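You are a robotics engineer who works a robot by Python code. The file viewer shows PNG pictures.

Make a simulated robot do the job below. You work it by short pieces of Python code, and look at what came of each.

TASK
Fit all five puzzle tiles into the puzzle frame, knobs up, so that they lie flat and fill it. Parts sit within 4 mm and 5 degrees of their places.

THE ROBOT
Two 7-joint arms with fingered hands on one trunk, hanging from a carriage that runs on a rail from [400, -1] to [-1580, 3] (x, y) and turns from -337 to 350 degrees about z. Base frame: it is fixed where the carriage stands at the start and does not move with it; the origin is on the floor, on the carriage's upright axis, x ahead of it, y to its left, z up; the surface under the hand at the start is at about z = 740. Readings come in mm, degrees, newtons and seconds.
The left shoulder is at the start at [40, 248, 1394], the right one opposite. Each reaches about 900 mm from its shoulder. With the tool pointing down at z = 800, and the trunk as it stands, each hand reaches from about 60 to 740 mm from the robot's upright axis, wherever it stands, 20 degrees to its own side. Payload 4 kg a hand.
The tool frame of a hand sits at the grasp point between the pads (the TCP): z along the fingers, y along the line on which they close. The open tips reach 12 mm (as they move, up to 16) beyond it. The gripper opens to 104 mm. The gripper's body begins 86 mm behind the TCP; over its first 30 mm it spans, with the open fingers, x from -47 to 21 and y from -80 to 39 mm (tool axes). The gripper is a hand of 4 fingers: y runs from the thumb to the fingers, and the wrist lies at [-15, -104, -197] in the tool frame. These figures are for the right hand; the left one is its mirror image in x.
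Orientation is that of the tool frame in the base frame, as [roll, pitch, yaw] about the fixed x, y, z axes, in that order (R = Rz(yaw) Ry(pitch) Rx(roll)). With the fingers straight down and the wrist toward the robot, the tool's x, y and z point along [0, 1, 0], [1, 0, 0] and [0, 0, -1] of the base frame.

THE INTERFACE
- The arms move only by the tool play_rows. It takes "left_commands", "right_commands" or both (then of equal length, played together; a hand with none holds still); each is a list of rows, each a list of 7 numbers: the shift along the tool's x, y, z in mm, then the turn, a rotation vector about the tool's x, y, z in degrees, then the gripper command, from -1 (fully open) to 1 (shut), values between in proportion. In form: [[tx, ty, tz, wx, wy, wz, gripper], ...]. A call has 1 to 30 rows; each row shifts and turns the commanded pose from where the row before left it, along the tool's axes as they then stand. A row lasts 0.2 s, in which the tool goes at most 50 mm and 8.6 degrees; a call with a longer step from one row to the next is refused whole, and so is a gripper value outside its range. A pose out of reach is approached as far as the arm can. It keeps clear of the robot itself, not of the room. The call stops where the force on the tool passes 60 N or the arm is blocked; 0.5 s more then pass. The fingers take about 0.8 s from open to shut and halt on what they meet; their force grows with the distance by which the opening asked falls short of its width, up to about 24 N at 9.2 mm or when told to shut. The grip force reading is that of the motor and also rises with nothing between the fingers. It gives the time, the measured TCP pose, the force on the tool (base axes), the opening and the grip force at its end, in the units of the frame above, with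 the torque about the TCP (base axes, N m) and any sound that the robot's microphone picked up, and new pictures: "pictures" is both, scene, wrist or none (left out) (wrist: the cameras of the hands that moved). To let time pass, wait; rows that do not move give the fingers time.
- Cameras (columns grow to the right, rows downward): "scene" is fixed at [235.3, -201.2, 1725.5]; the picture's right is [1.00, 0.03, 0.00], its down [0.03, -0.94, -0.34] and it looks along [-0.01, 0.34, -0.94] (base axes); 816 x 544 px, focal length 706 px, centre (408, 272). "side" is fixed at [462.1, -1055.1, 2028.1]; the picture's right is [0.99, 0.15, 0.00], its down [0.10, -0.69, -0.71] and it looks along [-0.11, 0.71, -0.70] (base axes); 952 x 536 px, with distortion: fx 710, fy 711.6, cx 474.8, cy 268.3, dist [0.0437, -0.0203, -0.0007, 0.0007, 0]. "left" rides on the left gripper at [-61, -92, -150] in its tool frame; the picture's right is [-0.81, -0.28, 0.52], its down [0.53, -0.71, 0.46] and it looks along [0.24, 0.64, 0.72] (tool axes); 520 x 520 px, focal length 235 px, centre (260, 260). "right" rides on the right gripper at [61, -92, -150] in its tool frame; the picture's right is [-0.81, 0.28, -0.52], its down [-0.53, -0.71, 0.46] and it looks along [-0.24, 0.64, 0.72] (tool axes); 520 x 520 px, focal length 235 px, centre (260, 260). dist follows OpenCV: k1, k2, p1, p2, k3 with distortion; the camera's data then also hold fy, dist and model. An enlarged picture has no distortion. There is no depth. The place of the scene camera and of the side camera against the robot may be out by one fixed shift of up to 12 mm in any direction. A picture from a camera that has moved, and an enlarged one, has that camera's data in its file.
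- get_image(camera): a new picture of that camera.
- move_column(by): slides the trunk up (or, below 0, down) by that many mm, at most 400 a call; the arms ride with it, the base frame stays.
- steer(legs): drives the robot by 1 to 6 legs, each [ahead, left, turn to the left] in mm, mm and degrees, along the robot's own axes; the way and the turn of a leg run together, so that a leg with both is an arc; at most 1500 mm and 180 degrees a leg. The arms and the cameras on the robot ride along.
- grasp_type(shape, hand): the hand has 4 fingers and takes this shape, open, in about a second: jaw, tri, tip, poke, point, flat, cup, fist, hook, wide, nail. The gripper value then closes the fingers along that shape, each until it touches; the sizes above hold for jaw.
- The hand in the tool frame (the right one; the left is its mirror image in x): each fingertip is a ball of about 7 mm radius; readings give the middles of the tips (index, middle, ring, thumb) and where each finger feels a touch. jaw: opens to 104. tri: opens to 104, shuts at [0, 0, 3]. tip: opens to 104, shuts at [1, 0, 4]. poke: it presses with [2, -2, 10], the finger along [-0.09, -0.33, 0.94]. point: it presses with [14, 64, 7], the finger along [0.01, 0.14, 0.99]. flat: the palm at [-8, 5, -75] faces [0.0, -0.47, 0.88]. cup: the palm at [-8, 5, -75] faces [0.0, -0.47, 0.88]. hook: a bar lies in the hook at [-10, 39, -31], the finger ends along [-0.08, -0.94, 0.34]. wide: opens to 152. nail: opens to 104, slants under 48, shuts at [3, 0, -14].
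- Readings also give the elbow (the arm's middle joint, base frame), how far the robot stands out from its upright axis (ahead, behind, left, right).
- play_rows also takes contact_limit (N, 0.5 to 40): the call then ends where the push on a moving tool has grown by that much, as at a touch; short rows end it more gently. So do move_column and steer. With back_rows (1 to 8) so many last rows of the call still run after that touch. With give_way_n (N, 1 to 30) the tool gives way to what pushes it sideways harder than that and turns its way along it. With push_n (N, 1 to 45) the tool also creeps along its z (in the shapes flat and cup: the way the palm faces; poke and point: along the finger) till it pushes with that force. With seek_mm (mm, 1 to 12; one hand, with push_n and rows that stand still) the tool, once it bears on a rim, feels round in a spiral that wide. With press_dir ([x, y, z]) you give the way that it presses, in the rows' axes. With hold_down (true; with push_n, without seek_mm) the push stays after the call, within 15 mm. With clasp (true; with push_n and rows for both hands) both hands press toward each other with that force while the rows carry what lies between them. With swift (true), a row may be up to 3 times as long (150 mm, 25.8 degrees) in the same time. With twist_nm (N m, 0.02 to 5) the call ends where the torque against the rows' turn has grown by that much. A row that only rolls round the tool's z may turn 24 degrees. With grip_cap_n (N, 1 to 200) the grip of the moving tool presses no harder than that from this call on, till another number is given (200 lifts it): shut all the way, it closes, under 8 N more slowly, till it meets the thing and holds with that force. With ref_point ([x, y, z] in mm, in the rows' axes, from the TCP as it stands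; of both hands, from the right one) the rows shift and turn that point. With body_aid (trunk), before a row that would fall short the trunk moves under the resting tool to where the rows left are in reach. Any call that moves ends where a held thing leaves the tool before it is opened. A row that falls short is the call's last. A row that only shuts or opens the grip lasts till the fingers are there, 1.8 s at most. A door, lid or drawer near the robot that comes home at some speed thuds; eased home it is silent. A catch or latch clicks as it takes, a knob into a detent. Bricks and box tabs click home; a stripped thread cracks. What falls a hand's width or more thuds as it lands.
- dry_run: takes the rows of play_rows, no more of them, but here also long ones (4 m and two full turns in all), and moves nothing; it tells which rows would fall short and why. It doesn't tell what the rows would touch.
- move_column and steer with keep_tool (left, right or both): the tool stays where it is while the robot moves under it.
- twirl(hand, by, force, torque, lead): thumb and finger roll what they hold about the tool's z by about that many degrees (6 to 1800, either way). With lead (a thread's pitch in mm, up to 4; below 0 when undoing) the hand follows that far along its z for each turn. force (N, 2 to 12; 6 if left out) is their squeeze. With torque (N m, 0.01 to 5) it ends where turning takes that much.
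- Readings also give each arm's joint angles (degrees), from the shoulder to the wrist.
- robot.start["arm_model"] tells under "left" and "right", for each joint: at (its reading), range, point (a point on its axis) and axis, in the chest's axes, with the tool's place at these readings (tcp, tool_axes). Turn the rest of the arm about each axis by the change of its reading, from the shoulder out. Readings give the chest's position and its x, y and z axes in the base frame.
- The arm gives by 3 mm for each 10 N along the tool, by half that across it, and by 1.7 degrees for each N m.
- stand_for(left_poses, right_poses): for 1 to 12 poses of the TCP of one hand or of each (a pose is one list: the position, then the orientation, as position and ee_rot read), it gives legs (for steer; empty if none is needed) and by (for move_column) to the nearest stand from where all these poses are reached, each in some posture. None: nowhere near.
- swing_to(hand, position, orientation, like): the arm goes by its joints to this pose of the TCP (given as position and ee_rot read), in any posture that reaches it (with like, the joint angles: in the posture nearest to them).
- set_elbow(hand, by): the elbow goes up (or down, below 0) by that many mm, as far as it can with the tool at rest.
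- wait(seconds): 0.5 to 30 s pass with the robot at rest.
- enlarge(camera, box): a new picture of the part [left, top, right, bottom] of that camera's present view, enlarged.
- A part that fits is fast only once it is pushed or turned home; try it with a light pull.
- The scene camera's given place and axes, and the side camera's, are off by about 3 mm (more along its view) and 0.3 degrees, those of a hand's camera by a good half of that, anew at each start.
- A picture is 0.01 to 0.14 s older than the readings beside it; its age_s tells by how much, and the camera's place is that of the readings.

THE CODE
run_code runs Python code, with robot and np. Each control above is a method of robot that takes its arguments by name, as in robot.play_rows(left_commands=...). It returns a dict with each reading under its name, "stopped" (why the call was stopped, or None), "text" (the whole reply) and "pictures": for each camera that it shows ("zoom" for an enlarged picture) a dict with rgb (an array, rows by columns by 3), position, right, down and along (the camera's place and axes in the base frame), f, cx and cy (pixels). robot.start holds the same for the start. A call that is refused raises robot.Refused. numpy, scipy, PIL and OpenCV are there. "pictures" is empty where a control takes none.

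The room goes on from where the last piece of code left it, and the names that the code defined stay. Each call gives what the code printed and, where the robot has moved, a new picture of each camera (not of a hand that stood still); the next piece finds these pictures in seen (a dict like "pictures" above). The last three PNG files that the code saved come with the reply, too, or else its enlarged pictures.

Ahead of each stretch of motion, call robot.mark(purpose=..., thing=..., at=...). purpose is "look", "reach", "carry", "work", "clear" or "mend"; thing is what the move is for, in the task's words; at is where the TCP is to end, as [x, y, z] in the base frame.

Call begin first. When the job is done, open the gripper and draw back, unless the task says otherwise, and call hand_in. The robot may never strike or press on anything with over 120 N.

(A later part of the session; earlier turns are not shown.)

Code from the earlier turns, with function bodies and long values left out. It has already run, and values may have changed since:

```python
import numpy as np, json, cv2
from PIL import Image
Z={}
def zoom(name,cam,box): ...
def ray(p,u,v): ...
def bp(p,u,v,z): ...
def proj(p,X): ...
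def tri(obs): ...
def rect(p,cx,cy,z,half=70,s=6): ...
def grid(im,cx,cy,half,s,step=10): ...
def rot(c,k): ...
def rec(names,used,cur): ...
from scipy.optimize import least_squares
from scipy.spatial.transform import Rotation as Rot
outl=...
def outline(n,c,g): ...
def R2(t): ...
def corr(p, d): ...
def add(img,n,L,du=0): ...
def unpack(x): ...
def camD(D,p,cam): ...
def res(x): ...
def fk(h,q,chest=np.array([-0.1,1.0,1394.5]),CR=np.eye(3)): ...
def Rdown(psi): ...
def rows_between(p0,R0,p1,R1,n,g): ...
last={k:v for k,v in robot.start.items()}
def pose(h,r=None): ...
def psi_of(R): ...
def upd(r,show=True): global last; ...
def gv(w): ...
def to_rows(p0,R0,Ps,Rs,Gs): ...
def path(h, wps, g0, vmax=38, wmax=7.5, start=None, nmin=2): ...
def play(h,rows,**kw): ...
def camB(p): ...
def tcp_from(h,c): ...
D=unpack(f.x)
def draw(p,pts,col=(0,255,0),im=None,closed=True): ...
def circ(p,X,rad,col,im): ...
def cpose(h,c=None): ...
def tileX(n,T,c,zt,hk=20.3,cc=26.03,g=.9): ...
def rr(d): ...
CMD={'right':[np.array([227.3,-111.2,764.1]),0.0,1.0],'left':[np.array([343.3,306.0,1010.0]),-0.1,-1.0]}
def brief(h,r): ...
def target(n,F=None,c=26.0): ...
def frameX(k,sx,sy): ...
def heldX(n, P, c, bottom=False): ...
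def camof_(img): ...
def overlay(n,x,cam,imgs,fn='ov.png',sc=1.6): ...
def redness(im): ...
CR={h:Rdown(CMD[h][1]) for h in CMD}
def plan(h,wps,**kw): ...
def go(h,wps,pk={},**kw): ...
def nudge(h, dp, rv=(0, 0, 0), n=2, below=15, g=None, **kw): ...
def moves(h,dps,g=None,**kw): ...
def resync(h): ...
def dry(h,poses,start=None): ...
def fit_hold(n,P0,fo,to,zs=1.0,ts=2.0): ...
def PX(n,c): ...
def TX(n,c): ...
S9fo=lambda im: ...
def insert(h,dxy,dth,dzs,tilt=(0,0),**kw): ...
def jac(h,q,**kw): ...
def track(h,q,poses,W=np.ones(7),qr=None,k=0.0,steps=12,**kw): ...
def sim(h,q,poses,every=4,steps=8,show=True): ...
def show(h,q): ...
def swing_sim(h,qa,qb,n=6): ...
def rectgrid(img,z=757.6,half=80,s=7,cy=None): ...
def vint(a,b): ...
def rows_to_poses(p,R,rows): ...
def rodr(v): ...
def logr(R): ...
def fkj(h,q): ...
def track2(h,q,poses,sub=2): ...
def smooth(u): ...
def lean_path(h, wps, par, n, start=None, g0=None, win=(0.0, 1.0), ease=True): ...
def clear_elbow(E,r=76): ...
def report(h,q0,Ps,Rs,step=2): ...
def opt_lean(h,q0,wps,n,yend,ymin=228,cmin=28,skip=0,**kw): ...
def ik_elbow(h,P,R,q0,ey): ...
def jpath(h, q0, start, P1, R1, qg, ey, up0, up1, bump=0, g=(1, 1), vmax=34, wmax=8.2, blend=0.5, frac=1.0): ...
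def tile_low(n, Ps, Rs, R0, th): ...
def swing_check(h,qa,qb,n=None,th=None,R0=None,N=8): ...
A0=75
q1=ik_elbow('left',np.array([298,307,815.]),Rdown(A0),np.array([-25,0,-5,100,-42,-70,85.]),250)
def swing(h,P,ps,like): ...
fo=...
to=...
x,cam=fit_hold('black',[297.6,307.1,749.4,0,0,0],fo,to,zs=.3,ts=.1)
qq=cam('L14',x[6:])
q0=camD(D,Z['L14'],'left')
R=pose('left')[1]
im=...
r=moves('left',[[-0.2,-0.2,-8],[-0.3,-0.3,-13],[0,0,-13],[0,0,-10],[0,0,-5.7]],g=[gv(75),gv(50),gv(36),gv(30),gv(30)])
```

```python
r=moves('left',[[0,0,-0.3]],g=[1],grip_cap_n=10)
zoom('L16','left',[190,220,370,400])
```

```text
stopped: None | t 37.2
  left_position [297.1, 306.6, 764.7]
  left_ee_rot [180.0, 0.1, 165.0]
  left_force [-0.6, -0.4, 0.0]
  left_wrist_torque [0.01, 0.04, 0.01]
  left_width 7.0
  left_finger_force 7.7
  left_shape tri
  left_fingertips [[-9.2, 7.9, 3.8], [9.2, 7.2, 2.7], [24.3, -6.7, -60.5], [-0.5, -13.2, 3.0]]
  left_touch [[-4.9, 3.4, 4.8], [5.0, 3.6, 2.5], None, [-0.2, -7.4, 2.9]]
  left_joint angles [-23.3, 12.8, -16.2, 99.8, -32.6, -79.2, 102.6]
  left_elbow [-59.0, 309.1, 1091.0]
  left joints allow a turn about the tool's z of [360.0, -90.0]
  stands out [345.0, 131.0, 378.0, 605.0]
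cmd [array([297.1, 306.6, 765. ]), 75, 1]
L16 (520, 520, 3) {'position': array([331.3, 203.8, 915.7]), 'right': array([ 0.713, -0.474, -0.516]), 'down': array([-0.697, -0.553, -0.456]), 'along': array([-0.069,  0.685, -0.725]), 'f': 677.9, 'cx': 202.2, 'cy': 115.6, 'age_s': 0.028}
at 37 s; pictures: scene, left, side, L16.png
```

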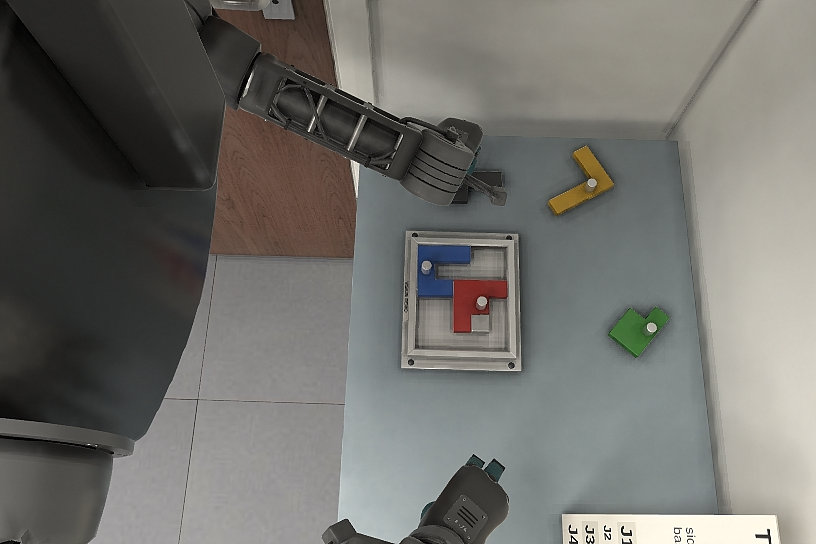

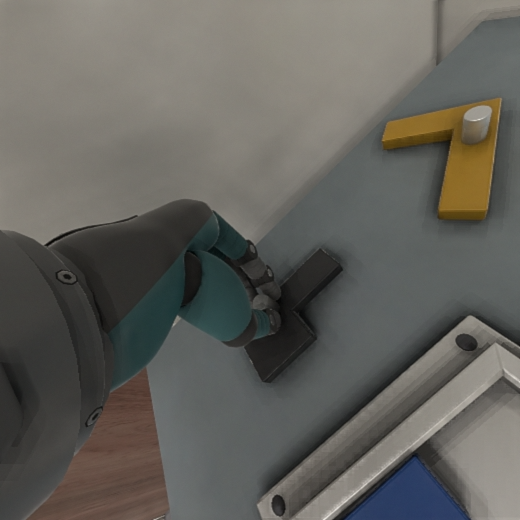

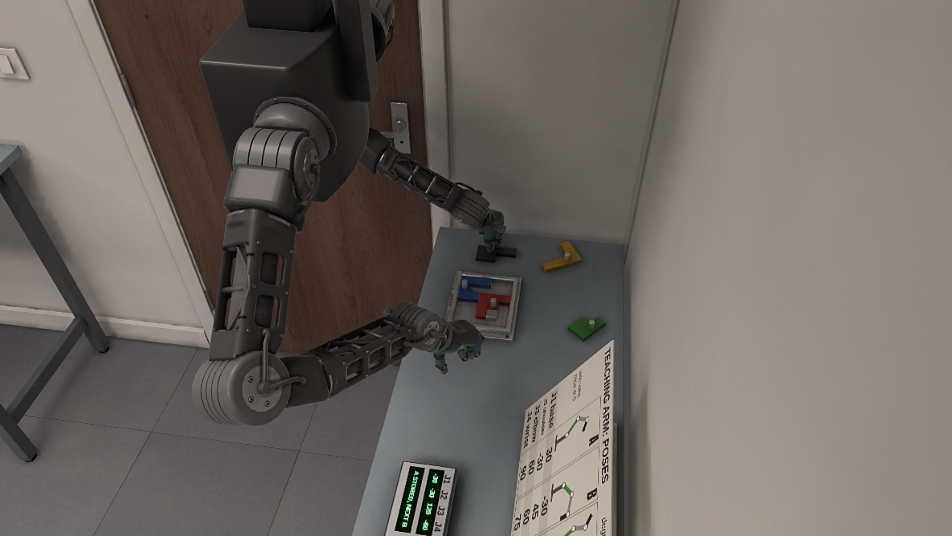

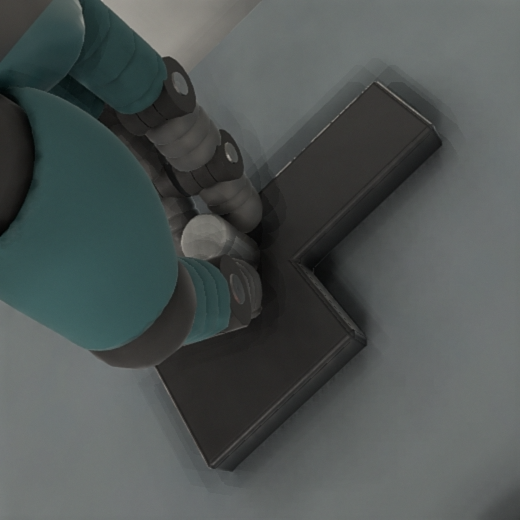

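```python
robot.mark(purpose='carry',thing='black puzzle tile',at=[327.3,154.2,772])
r=moves('left',[[0,0,8],[0,0,18],[0,0,26],[0,0,28],[0,0,20]])
zoom('L17','left',[190,220,370,400])
q3=np.array(last['left_joint angles'])
q4=ik_elbow('left',np.array([327.3,154.2,862.]),Rdown(A0-180),np.array([-6,10,-10,95,49,-90,-98.]),270)
swing_check('left',q3,q4,'black',0,Rdown(A0))
```

```text
stopped: None | t 38.7
  left_position [296.2, 305.2, 865.1]
  left_ee_rot [180.0, 0.1, 165.0]
  left_force [-0.3, -0.4, -1.3]
  left_wrist_torque [0.03, 0.04, 0.0]
  left_width 5.0
  left_finger_force 9.8
  left_shape tri
  left_fingertips [[-9.2, 7.9, 3.8], [9.5, 6.1, 2.8], [24.7, -3.5, -65.5], [-0.4, -12.8, 2.5]]
  left_touch [[-6.1, 4.7, 3.6], [4.7, 4.5, 6.1], None, [0.2, -6.8, 2.7]]
  left_joint angles [-27.0, 15.0, -14.8, 118.9, -30.7, -92.0, 94.7]
  left_elbow [-76.1, 325.7, 1098.4]
  left joints allow a turn about the tool's z of [120.0, -60.0]
  stands out [345.0, 148.0, 391.0, 605.0]
cmd [array([297.1, 306.6, 865. ]), 75, 1]
L17 (520, 520, 3) {'position': array([ 330.9,  201.4, 1015.5]), 'right': array([ 0.712, -0.476, -0.516]), 'down': array([-0.699, -0.551, -0.455]), 'along': array([-0.068,  0.685, -0.725]), 'f': 677.9, 'cx': 202.2, 'cy': 115.6, 'age_s': 0.023}
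  tcp [296. 306. 865.] psi 75 tilt 0 elbow [ -77.  326. 1100.] clr [24.] wrist [ 254.  209. 1062.] [-27.  15. -15. 119. -31. -92.  95.]
  tcp [281. 285. 849.] psi 59 tilt 16 elbow [ -66.  319. 1094.] clr [25.] wrist [ 270.  215. 1061.] [-25.  14. -13. 117. -22. -93.  71.]
  tcp [269. 266. 841.] psi 41 tilt 29 elbow [ -55.  312. 1089.] clr [26.] wrist [ 285.  220. 1059.] [-23.  12. -12. 115. -13. -94.  47.]
  tcp [261. 248. 839.] psi 18 tilt 38 elbow [ -43.  305. 1084.] clr [29.] wrist [ 300.  226. 1058.] [-20.  11. -10. 113.  -4. -95.  23.]
  tcp [261. 233. 841.] psi -12 tilt 42 elbow [ -32.  298. 1080.] clr [32.] wrist [ 314.  232. 1058.] [-18.   9.  -9. 111.   5. -96.  -1.]
  tcp [268. 219. 843.] psi -42 tilt 39 elbow [ -20.  291. 1077.] clr [37.] wrist [ 328.  237. 1058.] [-16.   8.  -7. 109.  14. -97. -25.]
  tcp [282. 202. 846.] psi -67 tilt 31 elbow [  -8.  284. 1074.] clr [41.] wrist [ 342.  242. 1058.] [-14.   7.  -6. 107.  22. -98. -49.]
  tcp [302. 181. 852.] psi -87 tilt 17 elbow [   4.  277. 1072.] clr [47.] wrist [ 356.  247. 1058.] [-12.   5.  -4. 105.  31. -99. -73.]
  tcp [327. 154. 862.] psi -105 tilt 0 elbow [  17.  270. 1070.] clr [53.] wrist [ 369.  251. 1059.] [ -10.    4.   -3.  103.   40. -100.  -97.]
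  tile low [838. 805. 789. 789. 800. 814. 812. 817. 835.]
at 39 s; pictures: scene, left, side, L17.png
```

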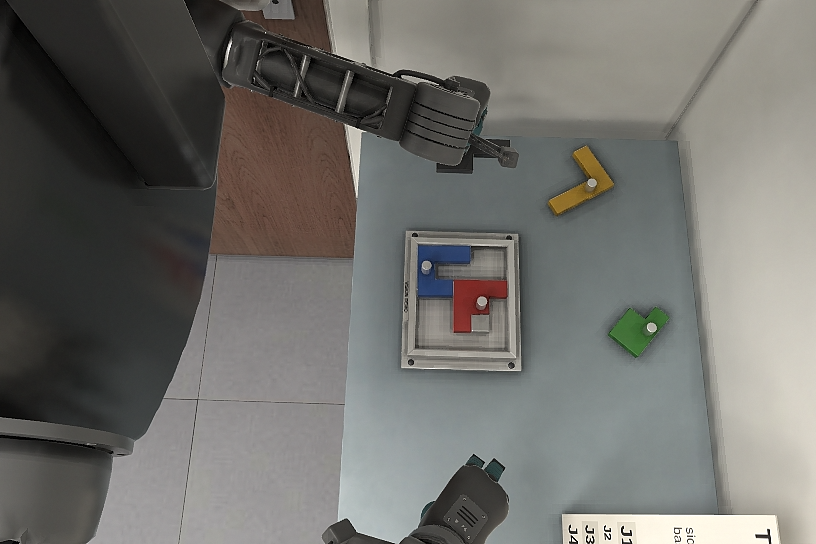

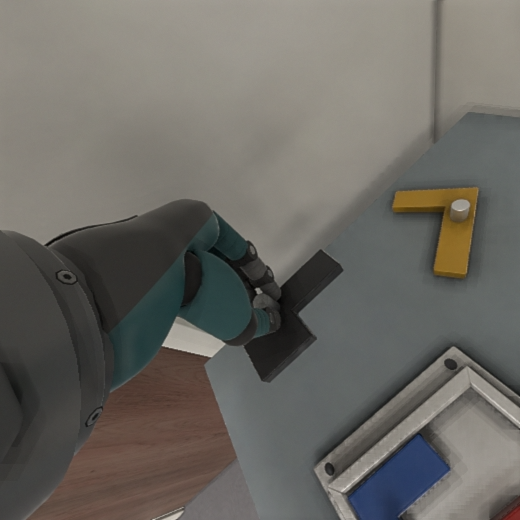

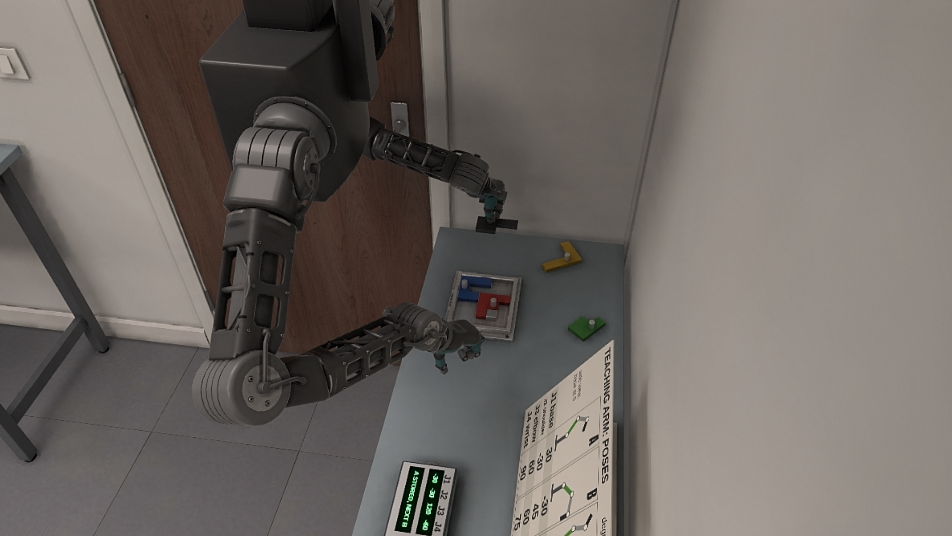

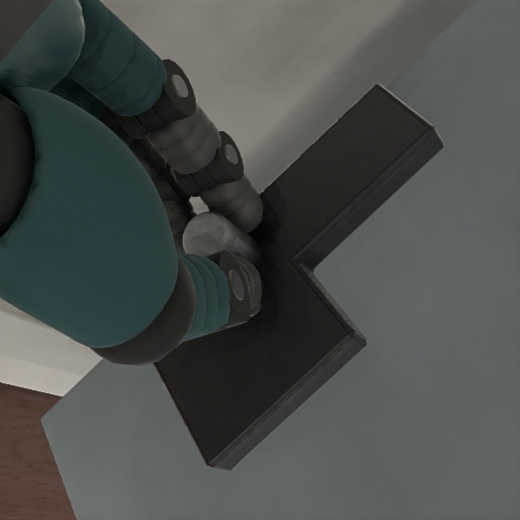

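```python
r=swing('left',[327.3,154.4,862],A0-180.2,q4)
zoom('L18','left',[190,220,370,400]); zoom('sc18','scene',[394,205,544,305]); zoom('R18','right',[95,55,240,200])
```

```text
stopped: None | t 43.6
  left_position [326.0, 154.4, 862.5]
  left_ee_rot [179.8, -0.1, -15.1]
  left_force [0.3, 0.4, -1.0]
  left_wrist_torque [-0.03, 0.01, 0.0]
  left_width 5.6
  left_finger_force 9.8
  left_shape tri
  left_fingertips [[-9.2, 7.9, 3.8], [9.5, 6.1, 2.8], [24.7, -3.5, -65.5], [-0.4, -12.8, 2.5]]
  left_touch [[-5.6, 5.0, 4.4], [4.7, 3.9, 3.7], None, [-0.6, -7.7, 2.4]]
  left_joint angles [-9.5, 6.9, -4.5, 103.1, 43.1, -97.9, -95.6]
  left_elbow [16.5, 283.5, 1070.6]
  stands out [416.0, 94.0, 341.0, 605.0]
L18 (520, 520, 3) {'position': array([ 290.7,  259.8, 1012.2]), 'right': array([-0.708,  0.478, -0.52 ]), 'down': array([ 0.703,  0.547, -0.455]), 'along': array([ 0.067, -0.688, -0.723]), 'f': 677.9, 'cx': 202.2, 'cy': 115.6, 'age_s': 0.042}
sc18 (544, 816, 3) {'position': array([ 235.3, -201.2, 1725.5]), 'right': array([1.  , 0.03, 0.  ]), 'down': array([ 0.028, -0.94 , -0.34 ]), 'along': array([-0.01 ,  0.34 , -0.941]), 'f': 3837.9, 'cx': 76.2, 'cy': 364.5, 'age_s': 0.049}
R18 (520, 520, 3) {'position': array([ 179.4, -201.8, 1030.5]), 'right': array([ 0.802, -0.312,  0.509]), 'down': array([-0.058, -0.889, -0.454]), 'along': array([ 0.594,  0.334, -0.732]), 'f': 841.5, 'cx': 591.7, 'cy': 735.2, 'age_s': 0.047}
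at 44 s; pictures: scene, left, side, L18.png, sc18.png, R18.png
```

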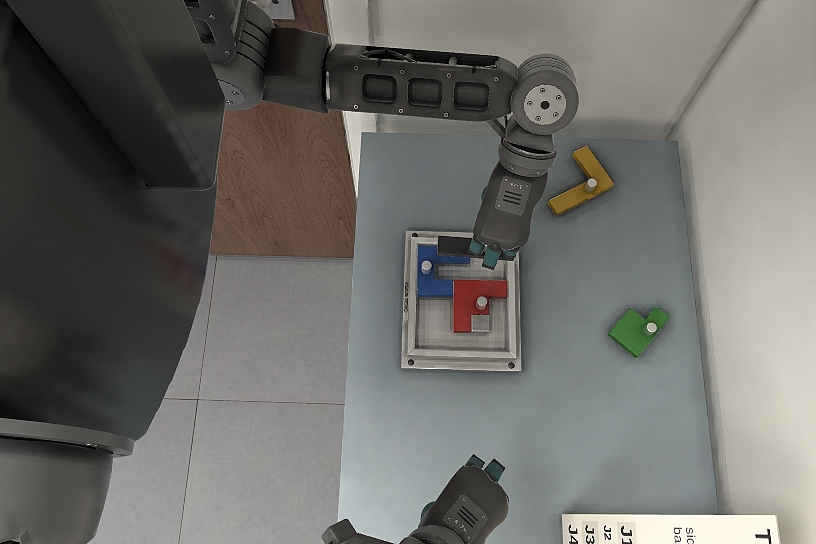

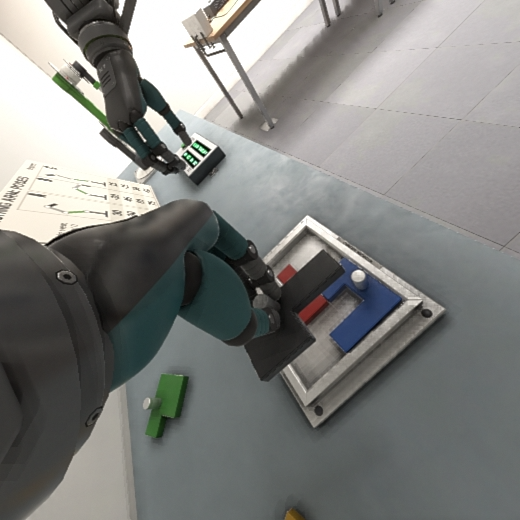

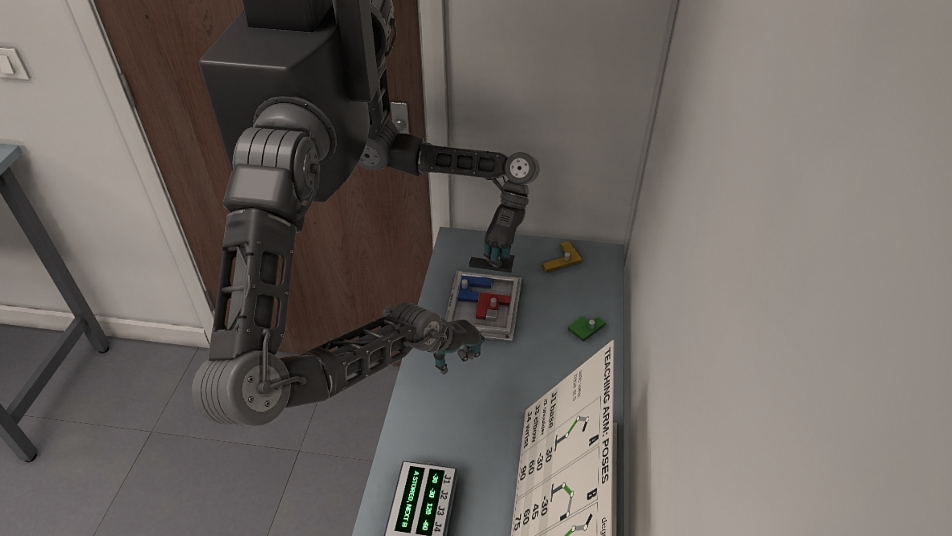

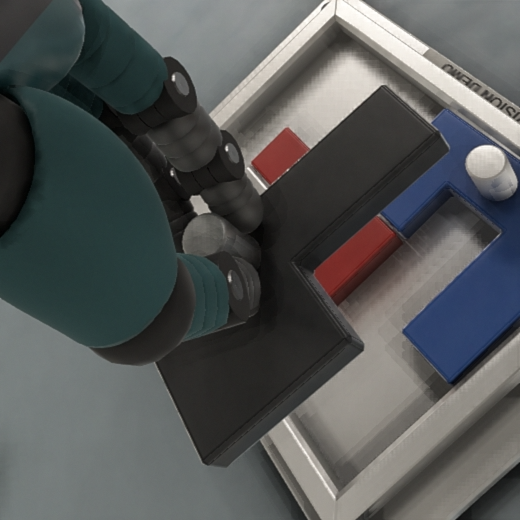

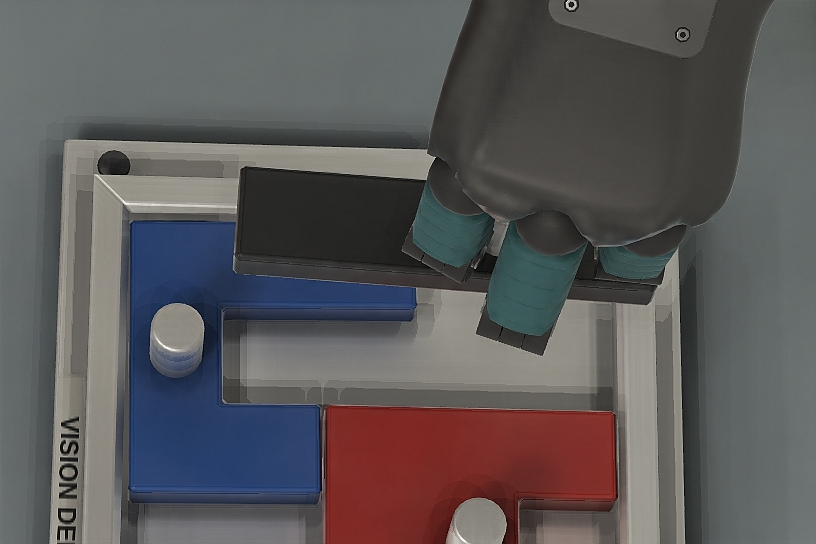

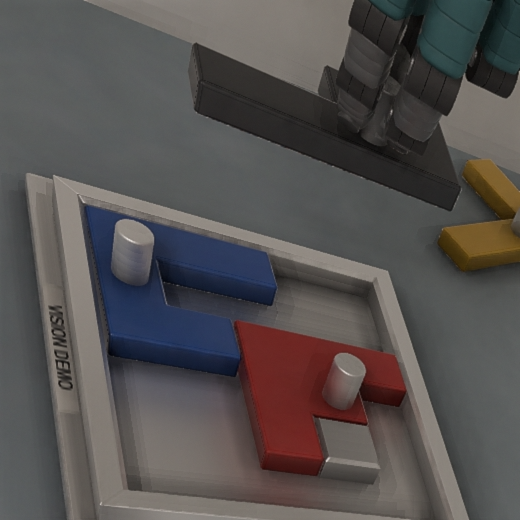

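```python
def fit_hold(n,P0,fo,to,zs=1.0,ts=2.0,aim=None):
    def cam(img,d):
        c=camof_(img); q=camD(D,Z[img],c)
        if c=='left': return corr(q,d[:6])
        if c=='right': return corr(q,d[10:16])
        return corr(q,np.r_[d[6:8] if c=='scene' else d[8:10],0,0,0,0])
    def rr(x):
        r=[]; C={i:cam(i,x[6:]) for i in {o[0] for o in fo+to}}
        for img,X,uv in fo: r+=list((proj(C[img],X)-uv)/1.0)
        for img,c,b,uv in to: r+=list((proj(C[img],heldX(n,x[:6],c,b))-uv)/1.5)
        r+=list(x[6:]/[.9,.9,.9,.12,.12,.12,.3,.3,.5,.5,.9,.9,.9,.12,.12,.12]); r+=[(x[2]-P0[2])/zs,x[4]/ts,x[5]/ts]
        return np.array(r)
    ff=least_squares(rr,np.r_[P0,np.zeros(16)],loss='soft_l1',f_scale=1.5)
    s=np.sqrt(np.diag(np.linalg.inv(ff.jac.T@ff.jac)))
    print('tile',ff.x[:6],'+-',s[:6]); print('cam',ff.x[6:]); print('res static',ff.fun[:2*len(fo)].round(1)); print('res tile',ff.fun[2*len(fo):-19].round(1))
    t=target(n) if aim is None else aim; print('to go: dx,dy,dth',np.array([t[0]-ff.x[0],t[1]-ff.x[1],(t[2]-ff.x[3]+180)%360-180]))
    return ff.x,cam
AIMK=[327.3,154.2,180.1]
fo=[('L18',PX('blue','k'),(486,161)),('L18',PX('blue',(3,0)),(452,383)),('L18',PX('blue',(2,0)),(403,331)),('L18',PX('blue',(2,2)),(501,232)),('L18',PX('blue',(1,2)),(450,184)),('L18',frameX('o',1,1),(338,499)),('L18',PX('red',(0,0)),(288,127)),
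('sc18',frameX('o',-1,1),(94,175)),('sc18',frameX('s',-1,1),(114,164)),
('R18',frameX('o',-1,1),(53,177)),('R18',frameX('o',1,1),(388,271)),('R18',PX('blue','k'),(133,230)),('R18',PX('red','k'),(348,364)),('R18',PX('red',(0,3)),(236,321)),('R18',PX('red',(0,0)),(262,452))]
to=[('L18',(4,2),0,(383,85)),('L18',(4,1),0,(440,130)),('L18',(2,1),0,(291,263)),('L18',(2,0),0,(352,339)),('L18',(0,0),0,(204,463)),('L18',(4,1),1,(450,149)),('L18',(2,0),1,(365,347)),
('sc18',(4,1),0,(241,166)),('sc18',(4,2),0,(235,258)),('sc18',(0,2),0,(658,289)),
('R18',(4,1),0,(196,44)),('R18',(4,2),0,(201,82)),('R18',(0,2),0,(461,185)),('R18',(4,2),1,(195,113)),('R18',(0,2),1,(452,211)),('R18',(2,0),0,(326,67))]
x,cam=fit_hold('black',[327,154,846.5,180,0,0],fo,to,aim=AIMK)
q=np.array(last['left_joint angles']); show('left',track2('left',q,[(np.array([327.3,154.2,790.]),Rdown(A0-178))],6)[0][-1])
```

```text
tile [326.989 155.397 847.48  176.982  -1.548   0.007] +- [0.203 0.235 0.345 0.199 0.695 0.287]
cam [ 0.324  0.845 -0.956 -0.102  0.018  0.113  0.215  0.001  0.    -0.     1.643 -0.33  -0.105  0.181  0.043  0.017]
res static [ 0.9  1.5 -0.8 -0.3 -0.4 -1.1  3.8 -1.3 -1.7  0.4 -0.7 38.   0.2 -0.2  0.1 -0.6 -0.7  0.8  0.1 -1.3 -1.9 -0.   1.4  2.1  0.8  0.6 -2.  -1.2  3.4 -0.3]
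res tile [-0.4 -1.5 -0.3  2.6  2.2 -1.3 -0.6 -0.6 -0.   0.1 -0.1  1.4  0.9 -0.3  1.5  0.6  1.1 -0.5 -0.5 -0.2 -1.7 -0.7 -0.4 -0.5  1.2  0.9  0.1  1.   0.3  0.5 -0.7
 -0.8]
to go: dx,dy,dth [ 0.311 -1.197  3.118]
  tcp [327. 154. 790.] psi -103 tilt 0 elbow [  23.  279. 1070.] wrist [365. 252. 987.] q [  -8.    6.   -5.   90.   42.  -88. -102.]
at 44 s; pictures: none, as the robot has not moved
```

```python
fo=[o for o in fo if o[2]!=(338,499)]
x,cam=fit_hold('black',[327,154,847,180,0,0],fo,to,aim=AIMK)
def glide(h,dp,rv,fr,below=15,turn=None,**kw):
    # like nudge, with given fractions of the drop per row; the sideways shift and the turn finish early
    p,ps,g=CMD[h]; R=CR[h]; piv=p-np.array([0,0,below]); Ps=[];Rs=[]
    fr=np.cumsum(fr)/np.sum(fr); turn=turn or max(1,len(fr)-2)
    for i,a in enumerate(fr):
        b=min(1,(i+1)/turn); Q=rodr(np.radians(rv)*b)
        Ps.append(piv+Q@(p-piv)+np.array([dp[0]*b,dp[1]*b,dp[2]*a])); Rs.append(Q@R)
    r=robot.play_rows(**{h+'_commands':to_rows(p,R,Ps,Rs,[g]*len(Ps))},**kw); upd(r,False)
    CMD[h]=[Ps[-1],psi_of(Rs[-1]),g]; CR[h]=Rs[-1]; brief(h,r); print('cmd',CMD[h]); return r
r=glide('left',[AIMK[0]-x[0],AIMK[1]-x[1],773-x[2]],[-x[4]*.8,-x[5]*.8,AIMK[2]-x[3]],[9,17,19,15,9,4,1.5])
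zoom('L19','left',[190,190,420,420]); zoom('sc19','scene',[394,222,530,312]); zoom('R19','right',[95,80,240,225])
```

```text
tile [326.911 155.352 847.48  176.995  -1.703   0.02 ] +- [0.201 0.239 0.346 0.199 0.681 0.287]
cam [ 0.499  1.092 -0.338 -0.056  0.027  0.092  0.193  0.016 -0.    -0.     1.583 -0.35  -0.097  0.18   0.048  0.014]
res static [ 1.   1.6 -0.8  0.4 -0.5 -0.6  3.9 -1.  -1.7  0.6 -0.1 -0.2  0.2 -0.7 -0.6  0.7  0.2 -1.3 -1.8 -0.   1.4  2.   0.9  0.6 -1.9 -1.2  3.5 -0.2]
res tile [-0.5 -2.  -0.2  2.2  1.9 -1.3 -0.6 -0.5 -0.4  0.5 -0.   1.1  0.9 -0.2  1.3  0.7  1.  -0.5 -0.6 -0.2 -1.8 -0.6 -0.4 -0.5  1.2  0.8  0.1  1.   0.3  0.5 -0.8
 -0.6]
to go: dx,dy,dth [ 0.389 -1.152  3.105]
stopped: None | t 45.5
  left_position [328.4, 152.0, 788.3]
  left_ee_rot [-179.0, 0.5, -12.2]
  left_force [-0.1, 0.4, -2.1]
  left_wrist_torque [0.01, 0.02, 0.03]
  left_width 5.9
  left_finger_force 10.2
  left_shape tri
  left_fingertips [[-9.2, 7.9, 3.8], [9.5, 6.1, 2.8], [24.7, -3.5, -65.5], [-0.4, -12.8, 2.5]]
  left_touch [[-6.8, 5.2, 4.1], [5.0, 3.5, 3.6], None, [-0.2, -6.6, 2.7]]
  left_joint angles [-6.9, 13.3, -12.9, 90.0, 47.8, -82.1, -95.0]
  left_elbow [32.0, 316.8, 1075.2]
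  left joints allow a turn about the tool's z of [170.0, -60.0]
  stands out [411.0, 94.0, 382.0, 605.0]
cmd [array([327.695, 152.892, 787.515]), np.float64(-102.0979864776498), 1]
L19 (520, 520, 3) {'position': array([287.8, 251.9, 939.4]), 'right': array([-0.737,  0.448, -0.506]), 'down': array([ 0.668,  0.594, -0.448]), 'along': array([ 0.1  , -0.669, -0.737]), 'f': 530.5, 'cx': 158.3, 'cy': 158.3, 'age_s': 0.036}
sc19 (544, 816, 3) {'position': array([ 235.3, -201.2, 1725.5]), 'right': array([1.  , 0.03, 0.  ]), 'down': array([ 0.028, -0.94 , -0.34 ]), 'along': array([-0.01 ,  0.34 , -0.941]), 'f': 4232.9, 'cx': 84.0, 'cy': 302.0, 'age_s': 0.077}
R19 (520, 520, 3) {'position': array([ 179.4, -201.8, 1030.4]), 'right': array([ 0.802, -0.312,  0.509]), 'down': array([-0.058, -0.889, -0.454]), 'along': array([ 0.594,  0.334, -0.732]), 'f': 841.5, 'cx': 591.7, 'cy': 645.5, 'age_s': 0.041}
at 45 s; pictures: scene, left, side, L19.png, sc19.png, R19.png
```

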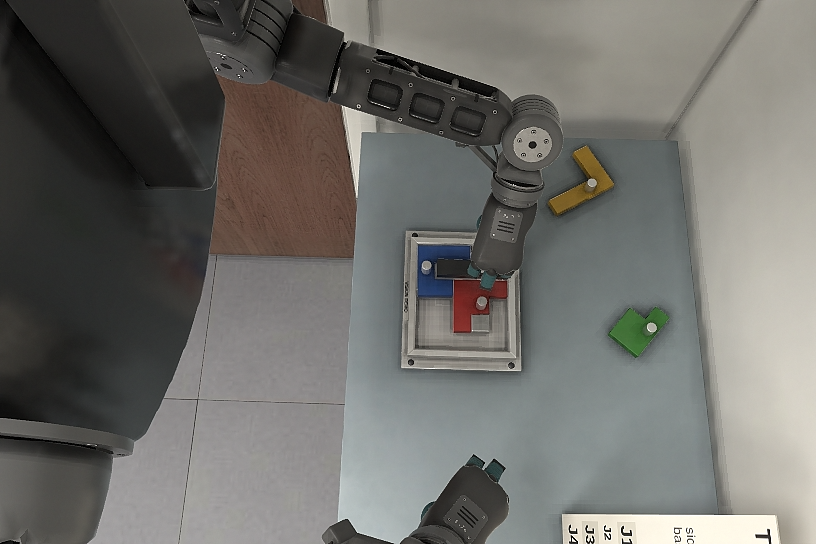

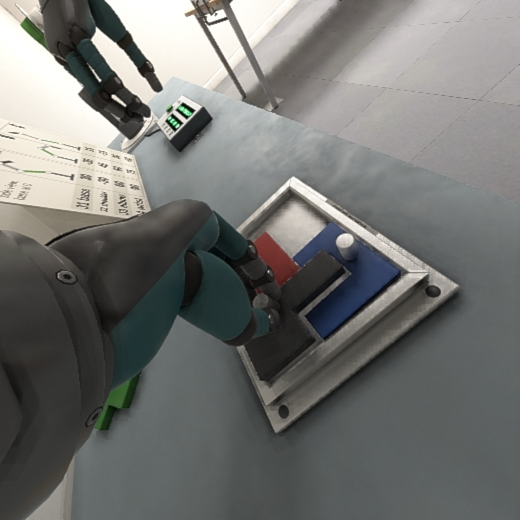

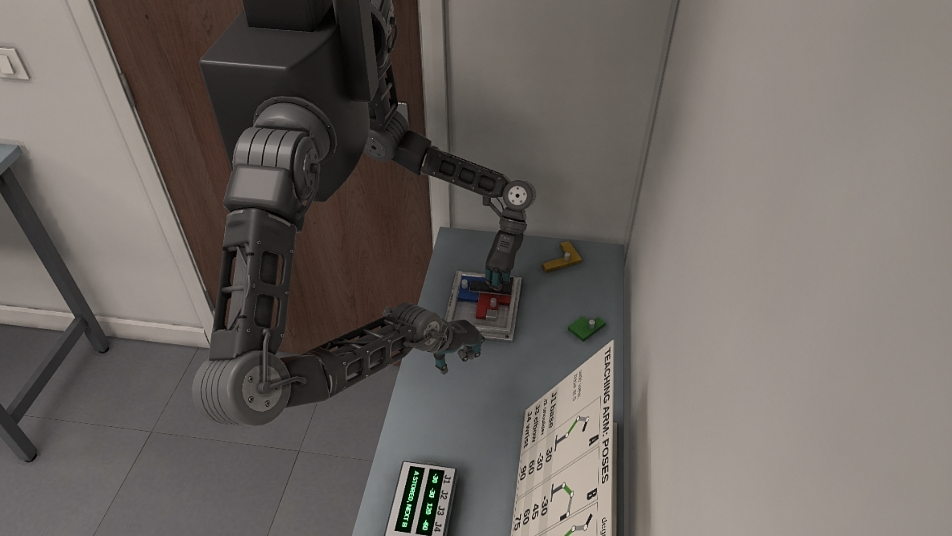

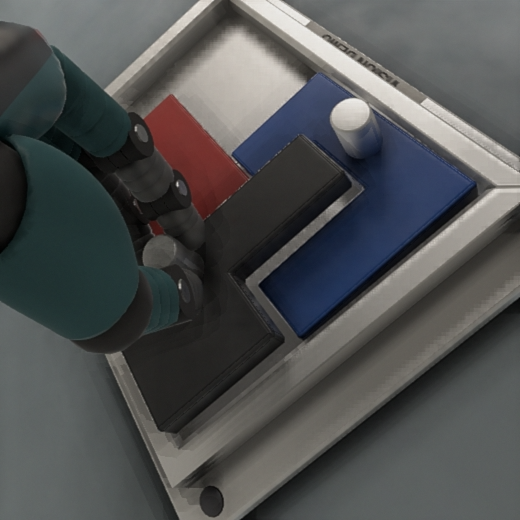

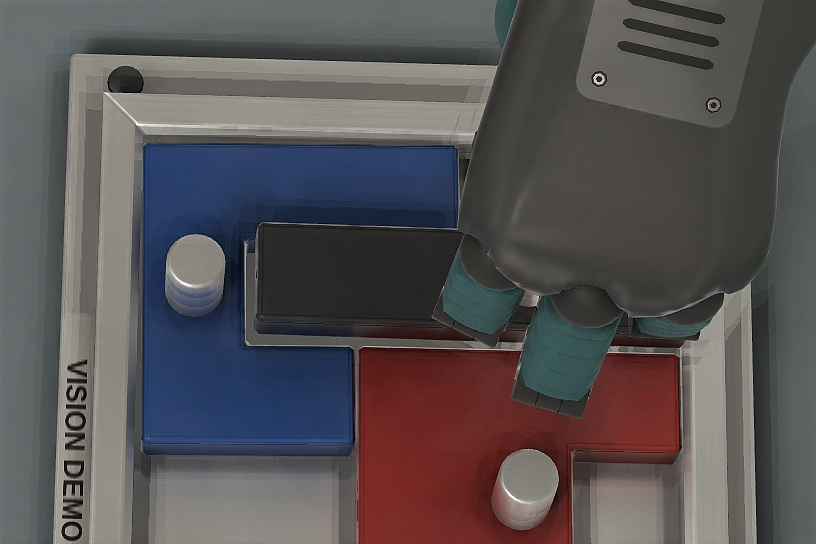

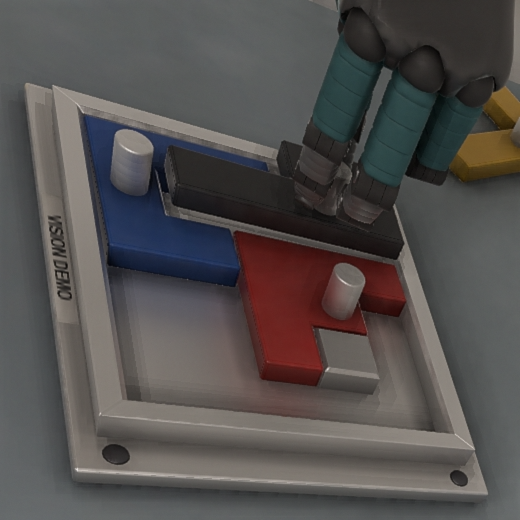

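```python
Rst=lambda im:[(im,frameX('o',-1,1),(53,87)),(im,PX('blue','k'),(133,140)),(im,PX('red','k'),(348,274)),(im,PX('red',(0,3)),(236,231)),(im,frameX('o',-1,-1),(98,416)),(im,frameX('o',1,-1),(474,448)),(im,frameX('s',-1,-1),(116,454)),(im,frameX('s',1,-1),(459,478))]
SCst=lambda im:[(im,frameX('o',-1,1),(104,92)),(im,frameX('s',-1,1),(125,81)),(im,PX('blue','k'),(196,260)),(im,PX('red','k'),(530,476))]
fo=[('L19',PX('blue','k'),(350,114)),('L19',PX('blue',(3,0)),(301,337)),('L19',PX('blue',(2,0)),(259,286)),('L19',PX('blue',(0,1)),(232,154)),('L19',PX('blue',(0,3)),(318,72)),('L19',PX('blue',(3,3)),(477,183)),('L19',frameX('s',1,1),(211,500)),('L19',frameX('o',1,1),(174,487)),('L19',PX('red',(0,0)),(171,95))]+SCst('sc19')+Rst('R19')
to=[('L19',(4,2),0,(300,134)),('L19',(4,1),0,(345,171)),('L19',(2,1),0,(229,273)),('L19',(2,0),0,(276,334)),('L19',(0,0),0,(160,430)),('L19',(4,1),1,(354,185)),('L19',(2,0),1,(286,339)),
('sc19',(4,1),0,(258,223)),('sc19',(4,2),0,(256,318)),('sc19',(0,2),0,(700,328)),
('R19',(4,1),0,(169,146)),('R19',(4,2),0,(177,179)),('R19',(0,2),0,(404,237)),('R19',(4,2),1,(172,205)),('R19',(0,2),1,(398,259)),('R19',(2,0),0,(282,142))]
x,cam=fit_hold('black',[327,154,773,180,0,0],fo,to,aim=AIMK)
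print([heldX('black',x[:6],c,True).round(1) for c in outl['black']])
print([PX('blue',c).round(1) for c in outl['blue']],[PX('red',c).round(1) for c in outl['red']])
```

```text
tile [328.303 153.964 772.951 179.917  -2.484   0.01 ] +- [0.19  0.214 0.374 0.222 0.916 0.367]
cam [ 0.975  1.768 -1.027 -0.009  0.082  0.122  0.051  0.107 -0.    -0.     1.345 -0.654  0.362  0.131  0.031  0.09 ]
res static [ 0.4  1.4 -1.5  0.4 -1.7 -2.  -0.8 -0.5  2.  -0.   0.2  1.1  2.1  1.2 -0.1 -0.2  0.7 -1.2  0.5 -0.1  0.5  0.3  0.2  0.2 -1.5  0.4 -0.6 -1.4  0.9  1.9  1.
  0.5 -2.1 -1.2  2.1 -1.6 -0.2  0.6 -0.3  0.5 -0.6 -0.3]
res tile [-0.3 -1.8  0.1  1.1  0.9 -0.7 -0.1 -0.6 -0.1  0.3 -1.2  0.4  0.5 -0.1  0.8 -0.2  1.1 -1.1 -6.7  0.3 -0.6 -1.  -0.1  2.1  1.4  0.9  0.7  0.9  0.2 -0.8 -0.9
 -0.5]
to go: dx,dy,dth [-1.003  0.236  0.183]
[array([366.5, 191.5, 759.7]), array([316.3, 191.6, 759.7]), array([316.2, 165.6, 760.8]), array([264.1, 165.6, 760.8]), array([264.1, 141.5, 761.9]), array([366.4, 141.3, 761.9])]
[array([287.9, 116.5, 757.6]), array([287.5, 140.7, 757.6]), array([261.5, 140.3, 757.6]), array([261.1, 168.2, 757.6]), array([313.2, 169. , 757.6]), array([312.8, 193.2, 757.6]), array([236.5, 192. , 757.6]), array([237.7, 115.7, 757.6])] [array([289.5,  64.4, 757.6]), array([313.7,  64.4, 757.6]), array([313.6,  90.5, 757.6]), array([339.7,  90.5, 757.6]), array([339.7, 116.6, 757.6]), array([365.7, 116.6, 757.6]), array([365.7, 140.8, 757.6]), array([289.4, 140.7, 757.6])]
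at 45 s; pictures: none, as the robot has not moved
```

```python
r=glide('left',[-0.8,0.35,-15.2],[1.8,0,0.15],[0.3,1.0,1.7,2.2,3,3,2.5,1.5],turn=2,contact_limit=3)
zoom('L20','left',[190,190,420,420]); zoom('sc20','scene',[394,222,530,312]); zoom('R20','right',[95,80,240,225])
```

```text
stopped: stopped in row 8 (left hand): the force on the tool changed by as much as was asked; the commanded pose now lies on the row's line, as far along as the tool got | t 47.8
  left_position [326.5, 152.3, 774.6]
  left_ee_rot [-177.2, 0.5, -12.0]
  left_force [0.0, 0.0, 0.2]
  left_wrist_torque [0.02, 0.0, 0.04]
  left_width 4.9
  left_finger_force 9.7
  left_shape tri
  left_fingertips [[-9.2, 7.9, 3.8], [8.7, 6.8, 3.7], [24.7, -3.5, -65.5], [-0.4, -12.8, 2.5]]
  left_touch [[-4.9, 4.7, 3.6], [4.3, 3.8, 6.1], None, [-0.3, -6.5, 2.7]]
  left_joint angles [-6.9, 13.2, -14.0, 88.4, 46.0, -80.2, -95.1]
  left_elbow [31.7, 315.3, 1075.4]
  left joints allow a turn about the tool's z of [170.0, -60.0]
  stands out [408.0, 94.0, 381.0, 605.0]
["stopped in row 8 (left hand): the force on the tool changed by as much as was asked; the commanded pose now lies on the row's line, as far along as the tool got"]
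cmd [array([326.895, 152.771, 772.308]), np.float64(-101.96243974570282), 1]
L20 (520, 520, 3) {'position': array([284.6, 249.4, 928.6]), 'right': array([-0.733,  0.464, -0.498]), 'down': array([ 0.672,  0.607, -0.424]), 'along': array([ 0.105, -0.646, -0.756]), 'f': 530.5, 'cx': 158.3, 'cy': 158.3, 'age_s': 0.026}
sc20 (544, 816, 3) {'position': array([ 235.3, -201.2, 1725.5]), 'right': array([1.  , 0.03, 0.  ]), 'down': array([ 0.028, -0.94 , -0.34 ]), 'along': array([-0.01 ,  0.34 , -0.941]), 'f': 4232.9, 'cx': 84.0, 'cy': 302.0, 'age_s': 0.067}
R20 (520, 520, 3) {'position': array([ 179.5, -201.9, 1030.4]), 'right': array([ 0.802, -0.312,  0.509]), 'down': array([-0.058, -0.889, -0.454]), 'along': array([ 0.594,  0.334, -0.732]), 'f': 841.5, 'cx': 591.7, 'cy': 645.5, 'age_s': 0.031}
at 48 s; pictures: scene, left, side, L20.png, sc20.png, R20.png
```

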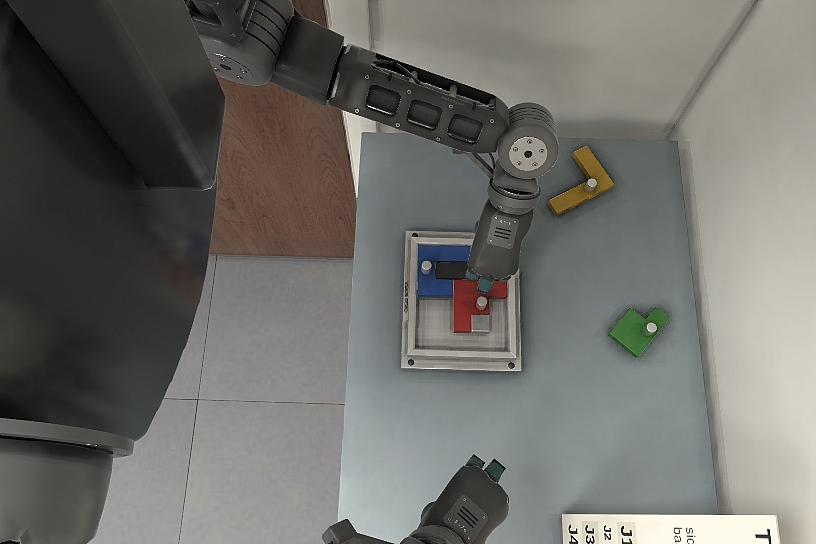

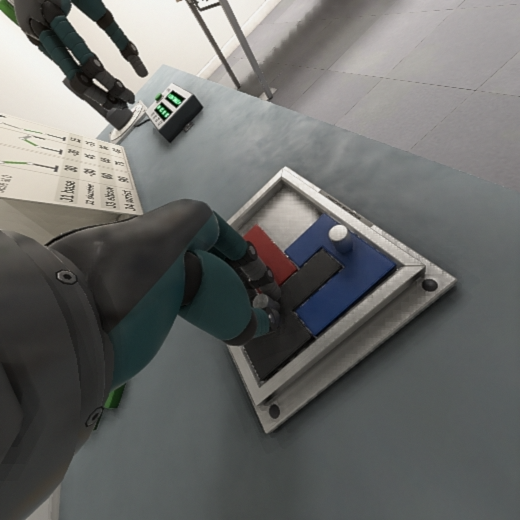

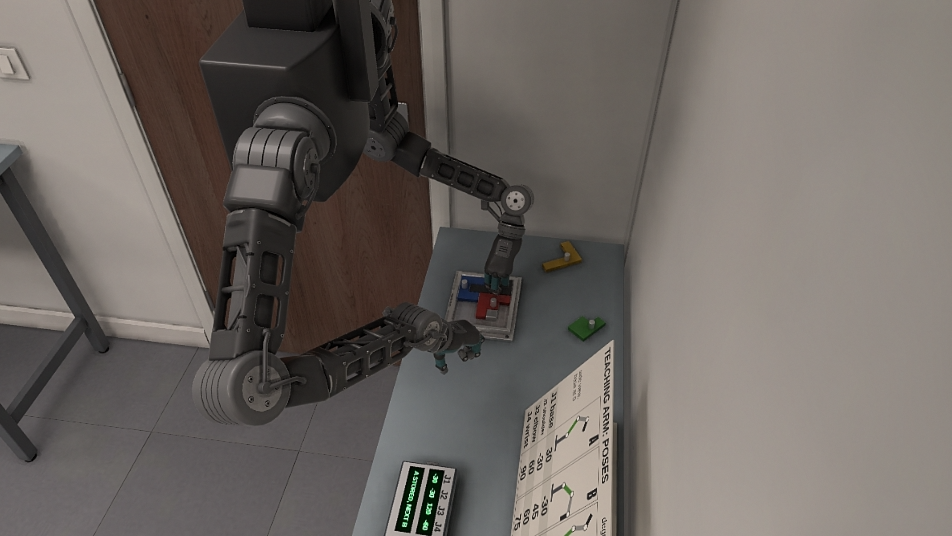

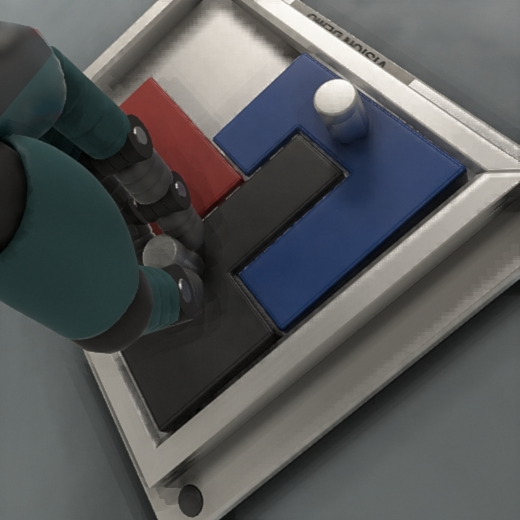

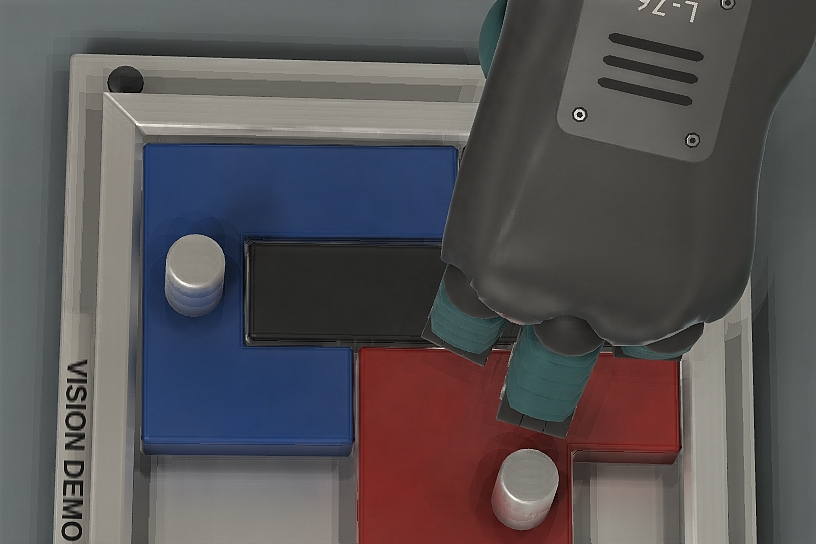

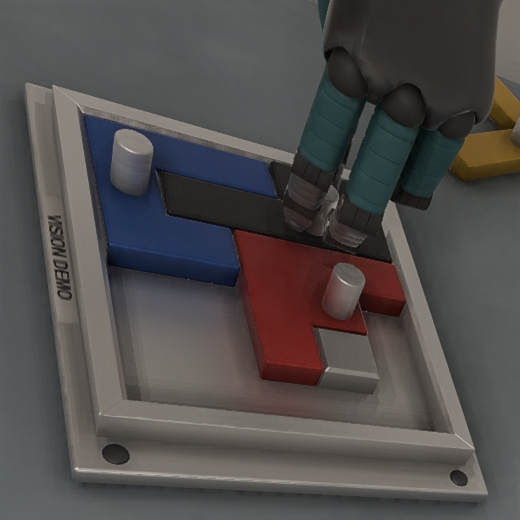

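```python
CMD['left'][0][2]=773.6; resync('left')
q=np.array(last['left_joint angles'])
Y=D['T']['yellow']; b=-15
wpsY=[([327.5,153.5,806],-100,gv(30)),([405,222,822],-58,gv(34)),([490,292,800],b-2,gv(34)),([493.7,295.5,765],b,gv(30))]
g0=CMD['left'][2]; CMD['left'][2]=gv(26)
rows=plan('left',wpsY,vmax=28); CMD['left'][2]=g0
PS=rows_to_poses(CMD['left'][0],CR['left'],rows)
Q=report('left',q,[a for a,_ in PS],[a for _,a in PS])
print(robot.dry_run(left_commands=rows)['text'])
wpsY2=[([493.7,295.5,795],b,1),([425,170,825],b-14,1),([333,58,812],b-29,1),([327,51,789],b-30.3,1)]
rows2=path('left',wpsY2,1,vmax=28,start=PS[-1]); PS2=rows_to_poses(*PS[-1],rows2)
Q2=report('left',Q[-1],[a for a,_ in PS2],[a for _,a in PS2])
print(dry('left',[([327,153,810],-100),([494,296,810],b),([494,296,765],b),([494,296,820],b),([327,51,820],b-30),([327,51,772],b-30),([327,51,820],b-30),([563.6,74,810],40),([563.6,74,765],40)]))
```

```text
1 [327. 153. 786.] psi -102 tilt 3 elb [  29.  317. 1076.] clr 14 wr [362. 242. 988.] [ -7.  13. -14.  91.  46. -81. -93.]
3 [331. 156. 810.] psi -97 tilt 2 elb [  19.  319. 1077.] clr 13 wr [ 359.  250. 1012.] [ -9.  13. -11.  96.  46. -83. -89.]
5 [352. 176. 818.] psi -85 tilt 2 elb [  14.  314. 1076.] clr 17 wr [ 360.  274. 1018.] [-10.  12.  -6.  97.  45. -79. -82.]
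7 [383. 203. 821.] psi -69 tilt 2 elb [  14.  304. 1074.] clr 24 wr [ 363.  301. 1021.] [-10.  10.  -0.  97.  43. -75. -74.]
9 [412. 228. 822.] psi -55 tilt 1 elb [  19.  291. 1072.] clr 34 wr [ 367.  318. 1021.] [ -9.   7.   5.  95.  40. -70. -65.]
11 [444. 254. 819.] psi -39 tilt 1 elb [  31.  274. 1070.] clr 48 wr [ 375.  330. 1018.] [ -7.   4.   9.  93.  34. -64. -56.]
13 [475. 279. 811.] psi -24 tilt 1 elb [  49.  257. 1069.] clr 65 wr [ 388.  335. 1009.] [ -4.   0.  13.  89.  26. -58. -46.]
15 [491. 293. 797.] psi -17 tilt 0 elb [  63.  247. 1069.] clr 75 wr [396. 337. 995.] [ -1.  -2.  15.  84.  22. -53. -41.]
17 [494. 296. 765.] psi -15 tilt 0 elb [  73.  249. 1070.] clr 75 wr [397. 337. 962.] [  1.  -2.  16.  77.  23. -47. -43.]
every row is in reach
left fingertips at the last pose, as now bent (base frame): [[499.0, 285.0, 762.0], [503.0, 302.0, 762.0], [496.0, 320.0, 832.0], [482.0, 299.0, 763.0]]
1 [494. 296. 777.] psi -15 tilt 0 elb [  69.  247. 1070.] clr 76 wr [397. 337. 975.] [ -0.  -2.  16.  80.  22. -49. -41.]
3 [490. 288. 805.] psi -16 tilt 0 elb [  59.  241. 1069.] clr 80 wr [ 393.  331. 1002.] [ -2.  -3.  15.  87.  20. -53. -40.]
5 [466. 242. 818.] psi -21 tilt 0 elb [  32.  224. 1070.] clr 96 wr [ 374.  293. 1016.] [ -7.  -6.  11.  94.  19. -56. -40.]
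7 [434. 184. 825.] psi -27 tilt 0 elb [   1.  206. 1074.] clr 114 wr [ 348.  246. 1022.] [-12.  -8.   6. 100.  17. -57. -42.]
9 [402. 139. 824.] psi -33 tilt 0 elb [ -25.  195. 1080.] clr 127 wr [ 323.  208. 1022.] [-17. -10.   1. 103.  16. -57. -44.]
11 [364.  94. 821.] psi -39 tilt 0 elb [ -53.  186. 1089.] clr 138 wr [ 292.  171. 1018.] [-22. -11.  -5. 105.  15. -55. -47.]
13 [335.  61. 813.] psi -44 tilt 0 elb [ -70.  183. 1095.] clr 143 wr [ 270.  143. 1010.] [-26. -11.  -9. 105.  14. -54. -49.]
15 [327.  51. 789.] psi -45 tilt 0 elb [ -68.  186. 1094.] clr 139 wr [264. 136. 986.] [-25. -10.  -9. 101.  15. -50. -51.]
(13, 'every row is in reach\nleft fingertips at the last pose, as now bent (base frame): [[575.0, 73.0, 761.0], [563.0, 86.0, 761.0], [544.0, 90.0, 831.0], [554.0, 67.0, 762.0]]')
at 48 s; pictures: scene, side
```

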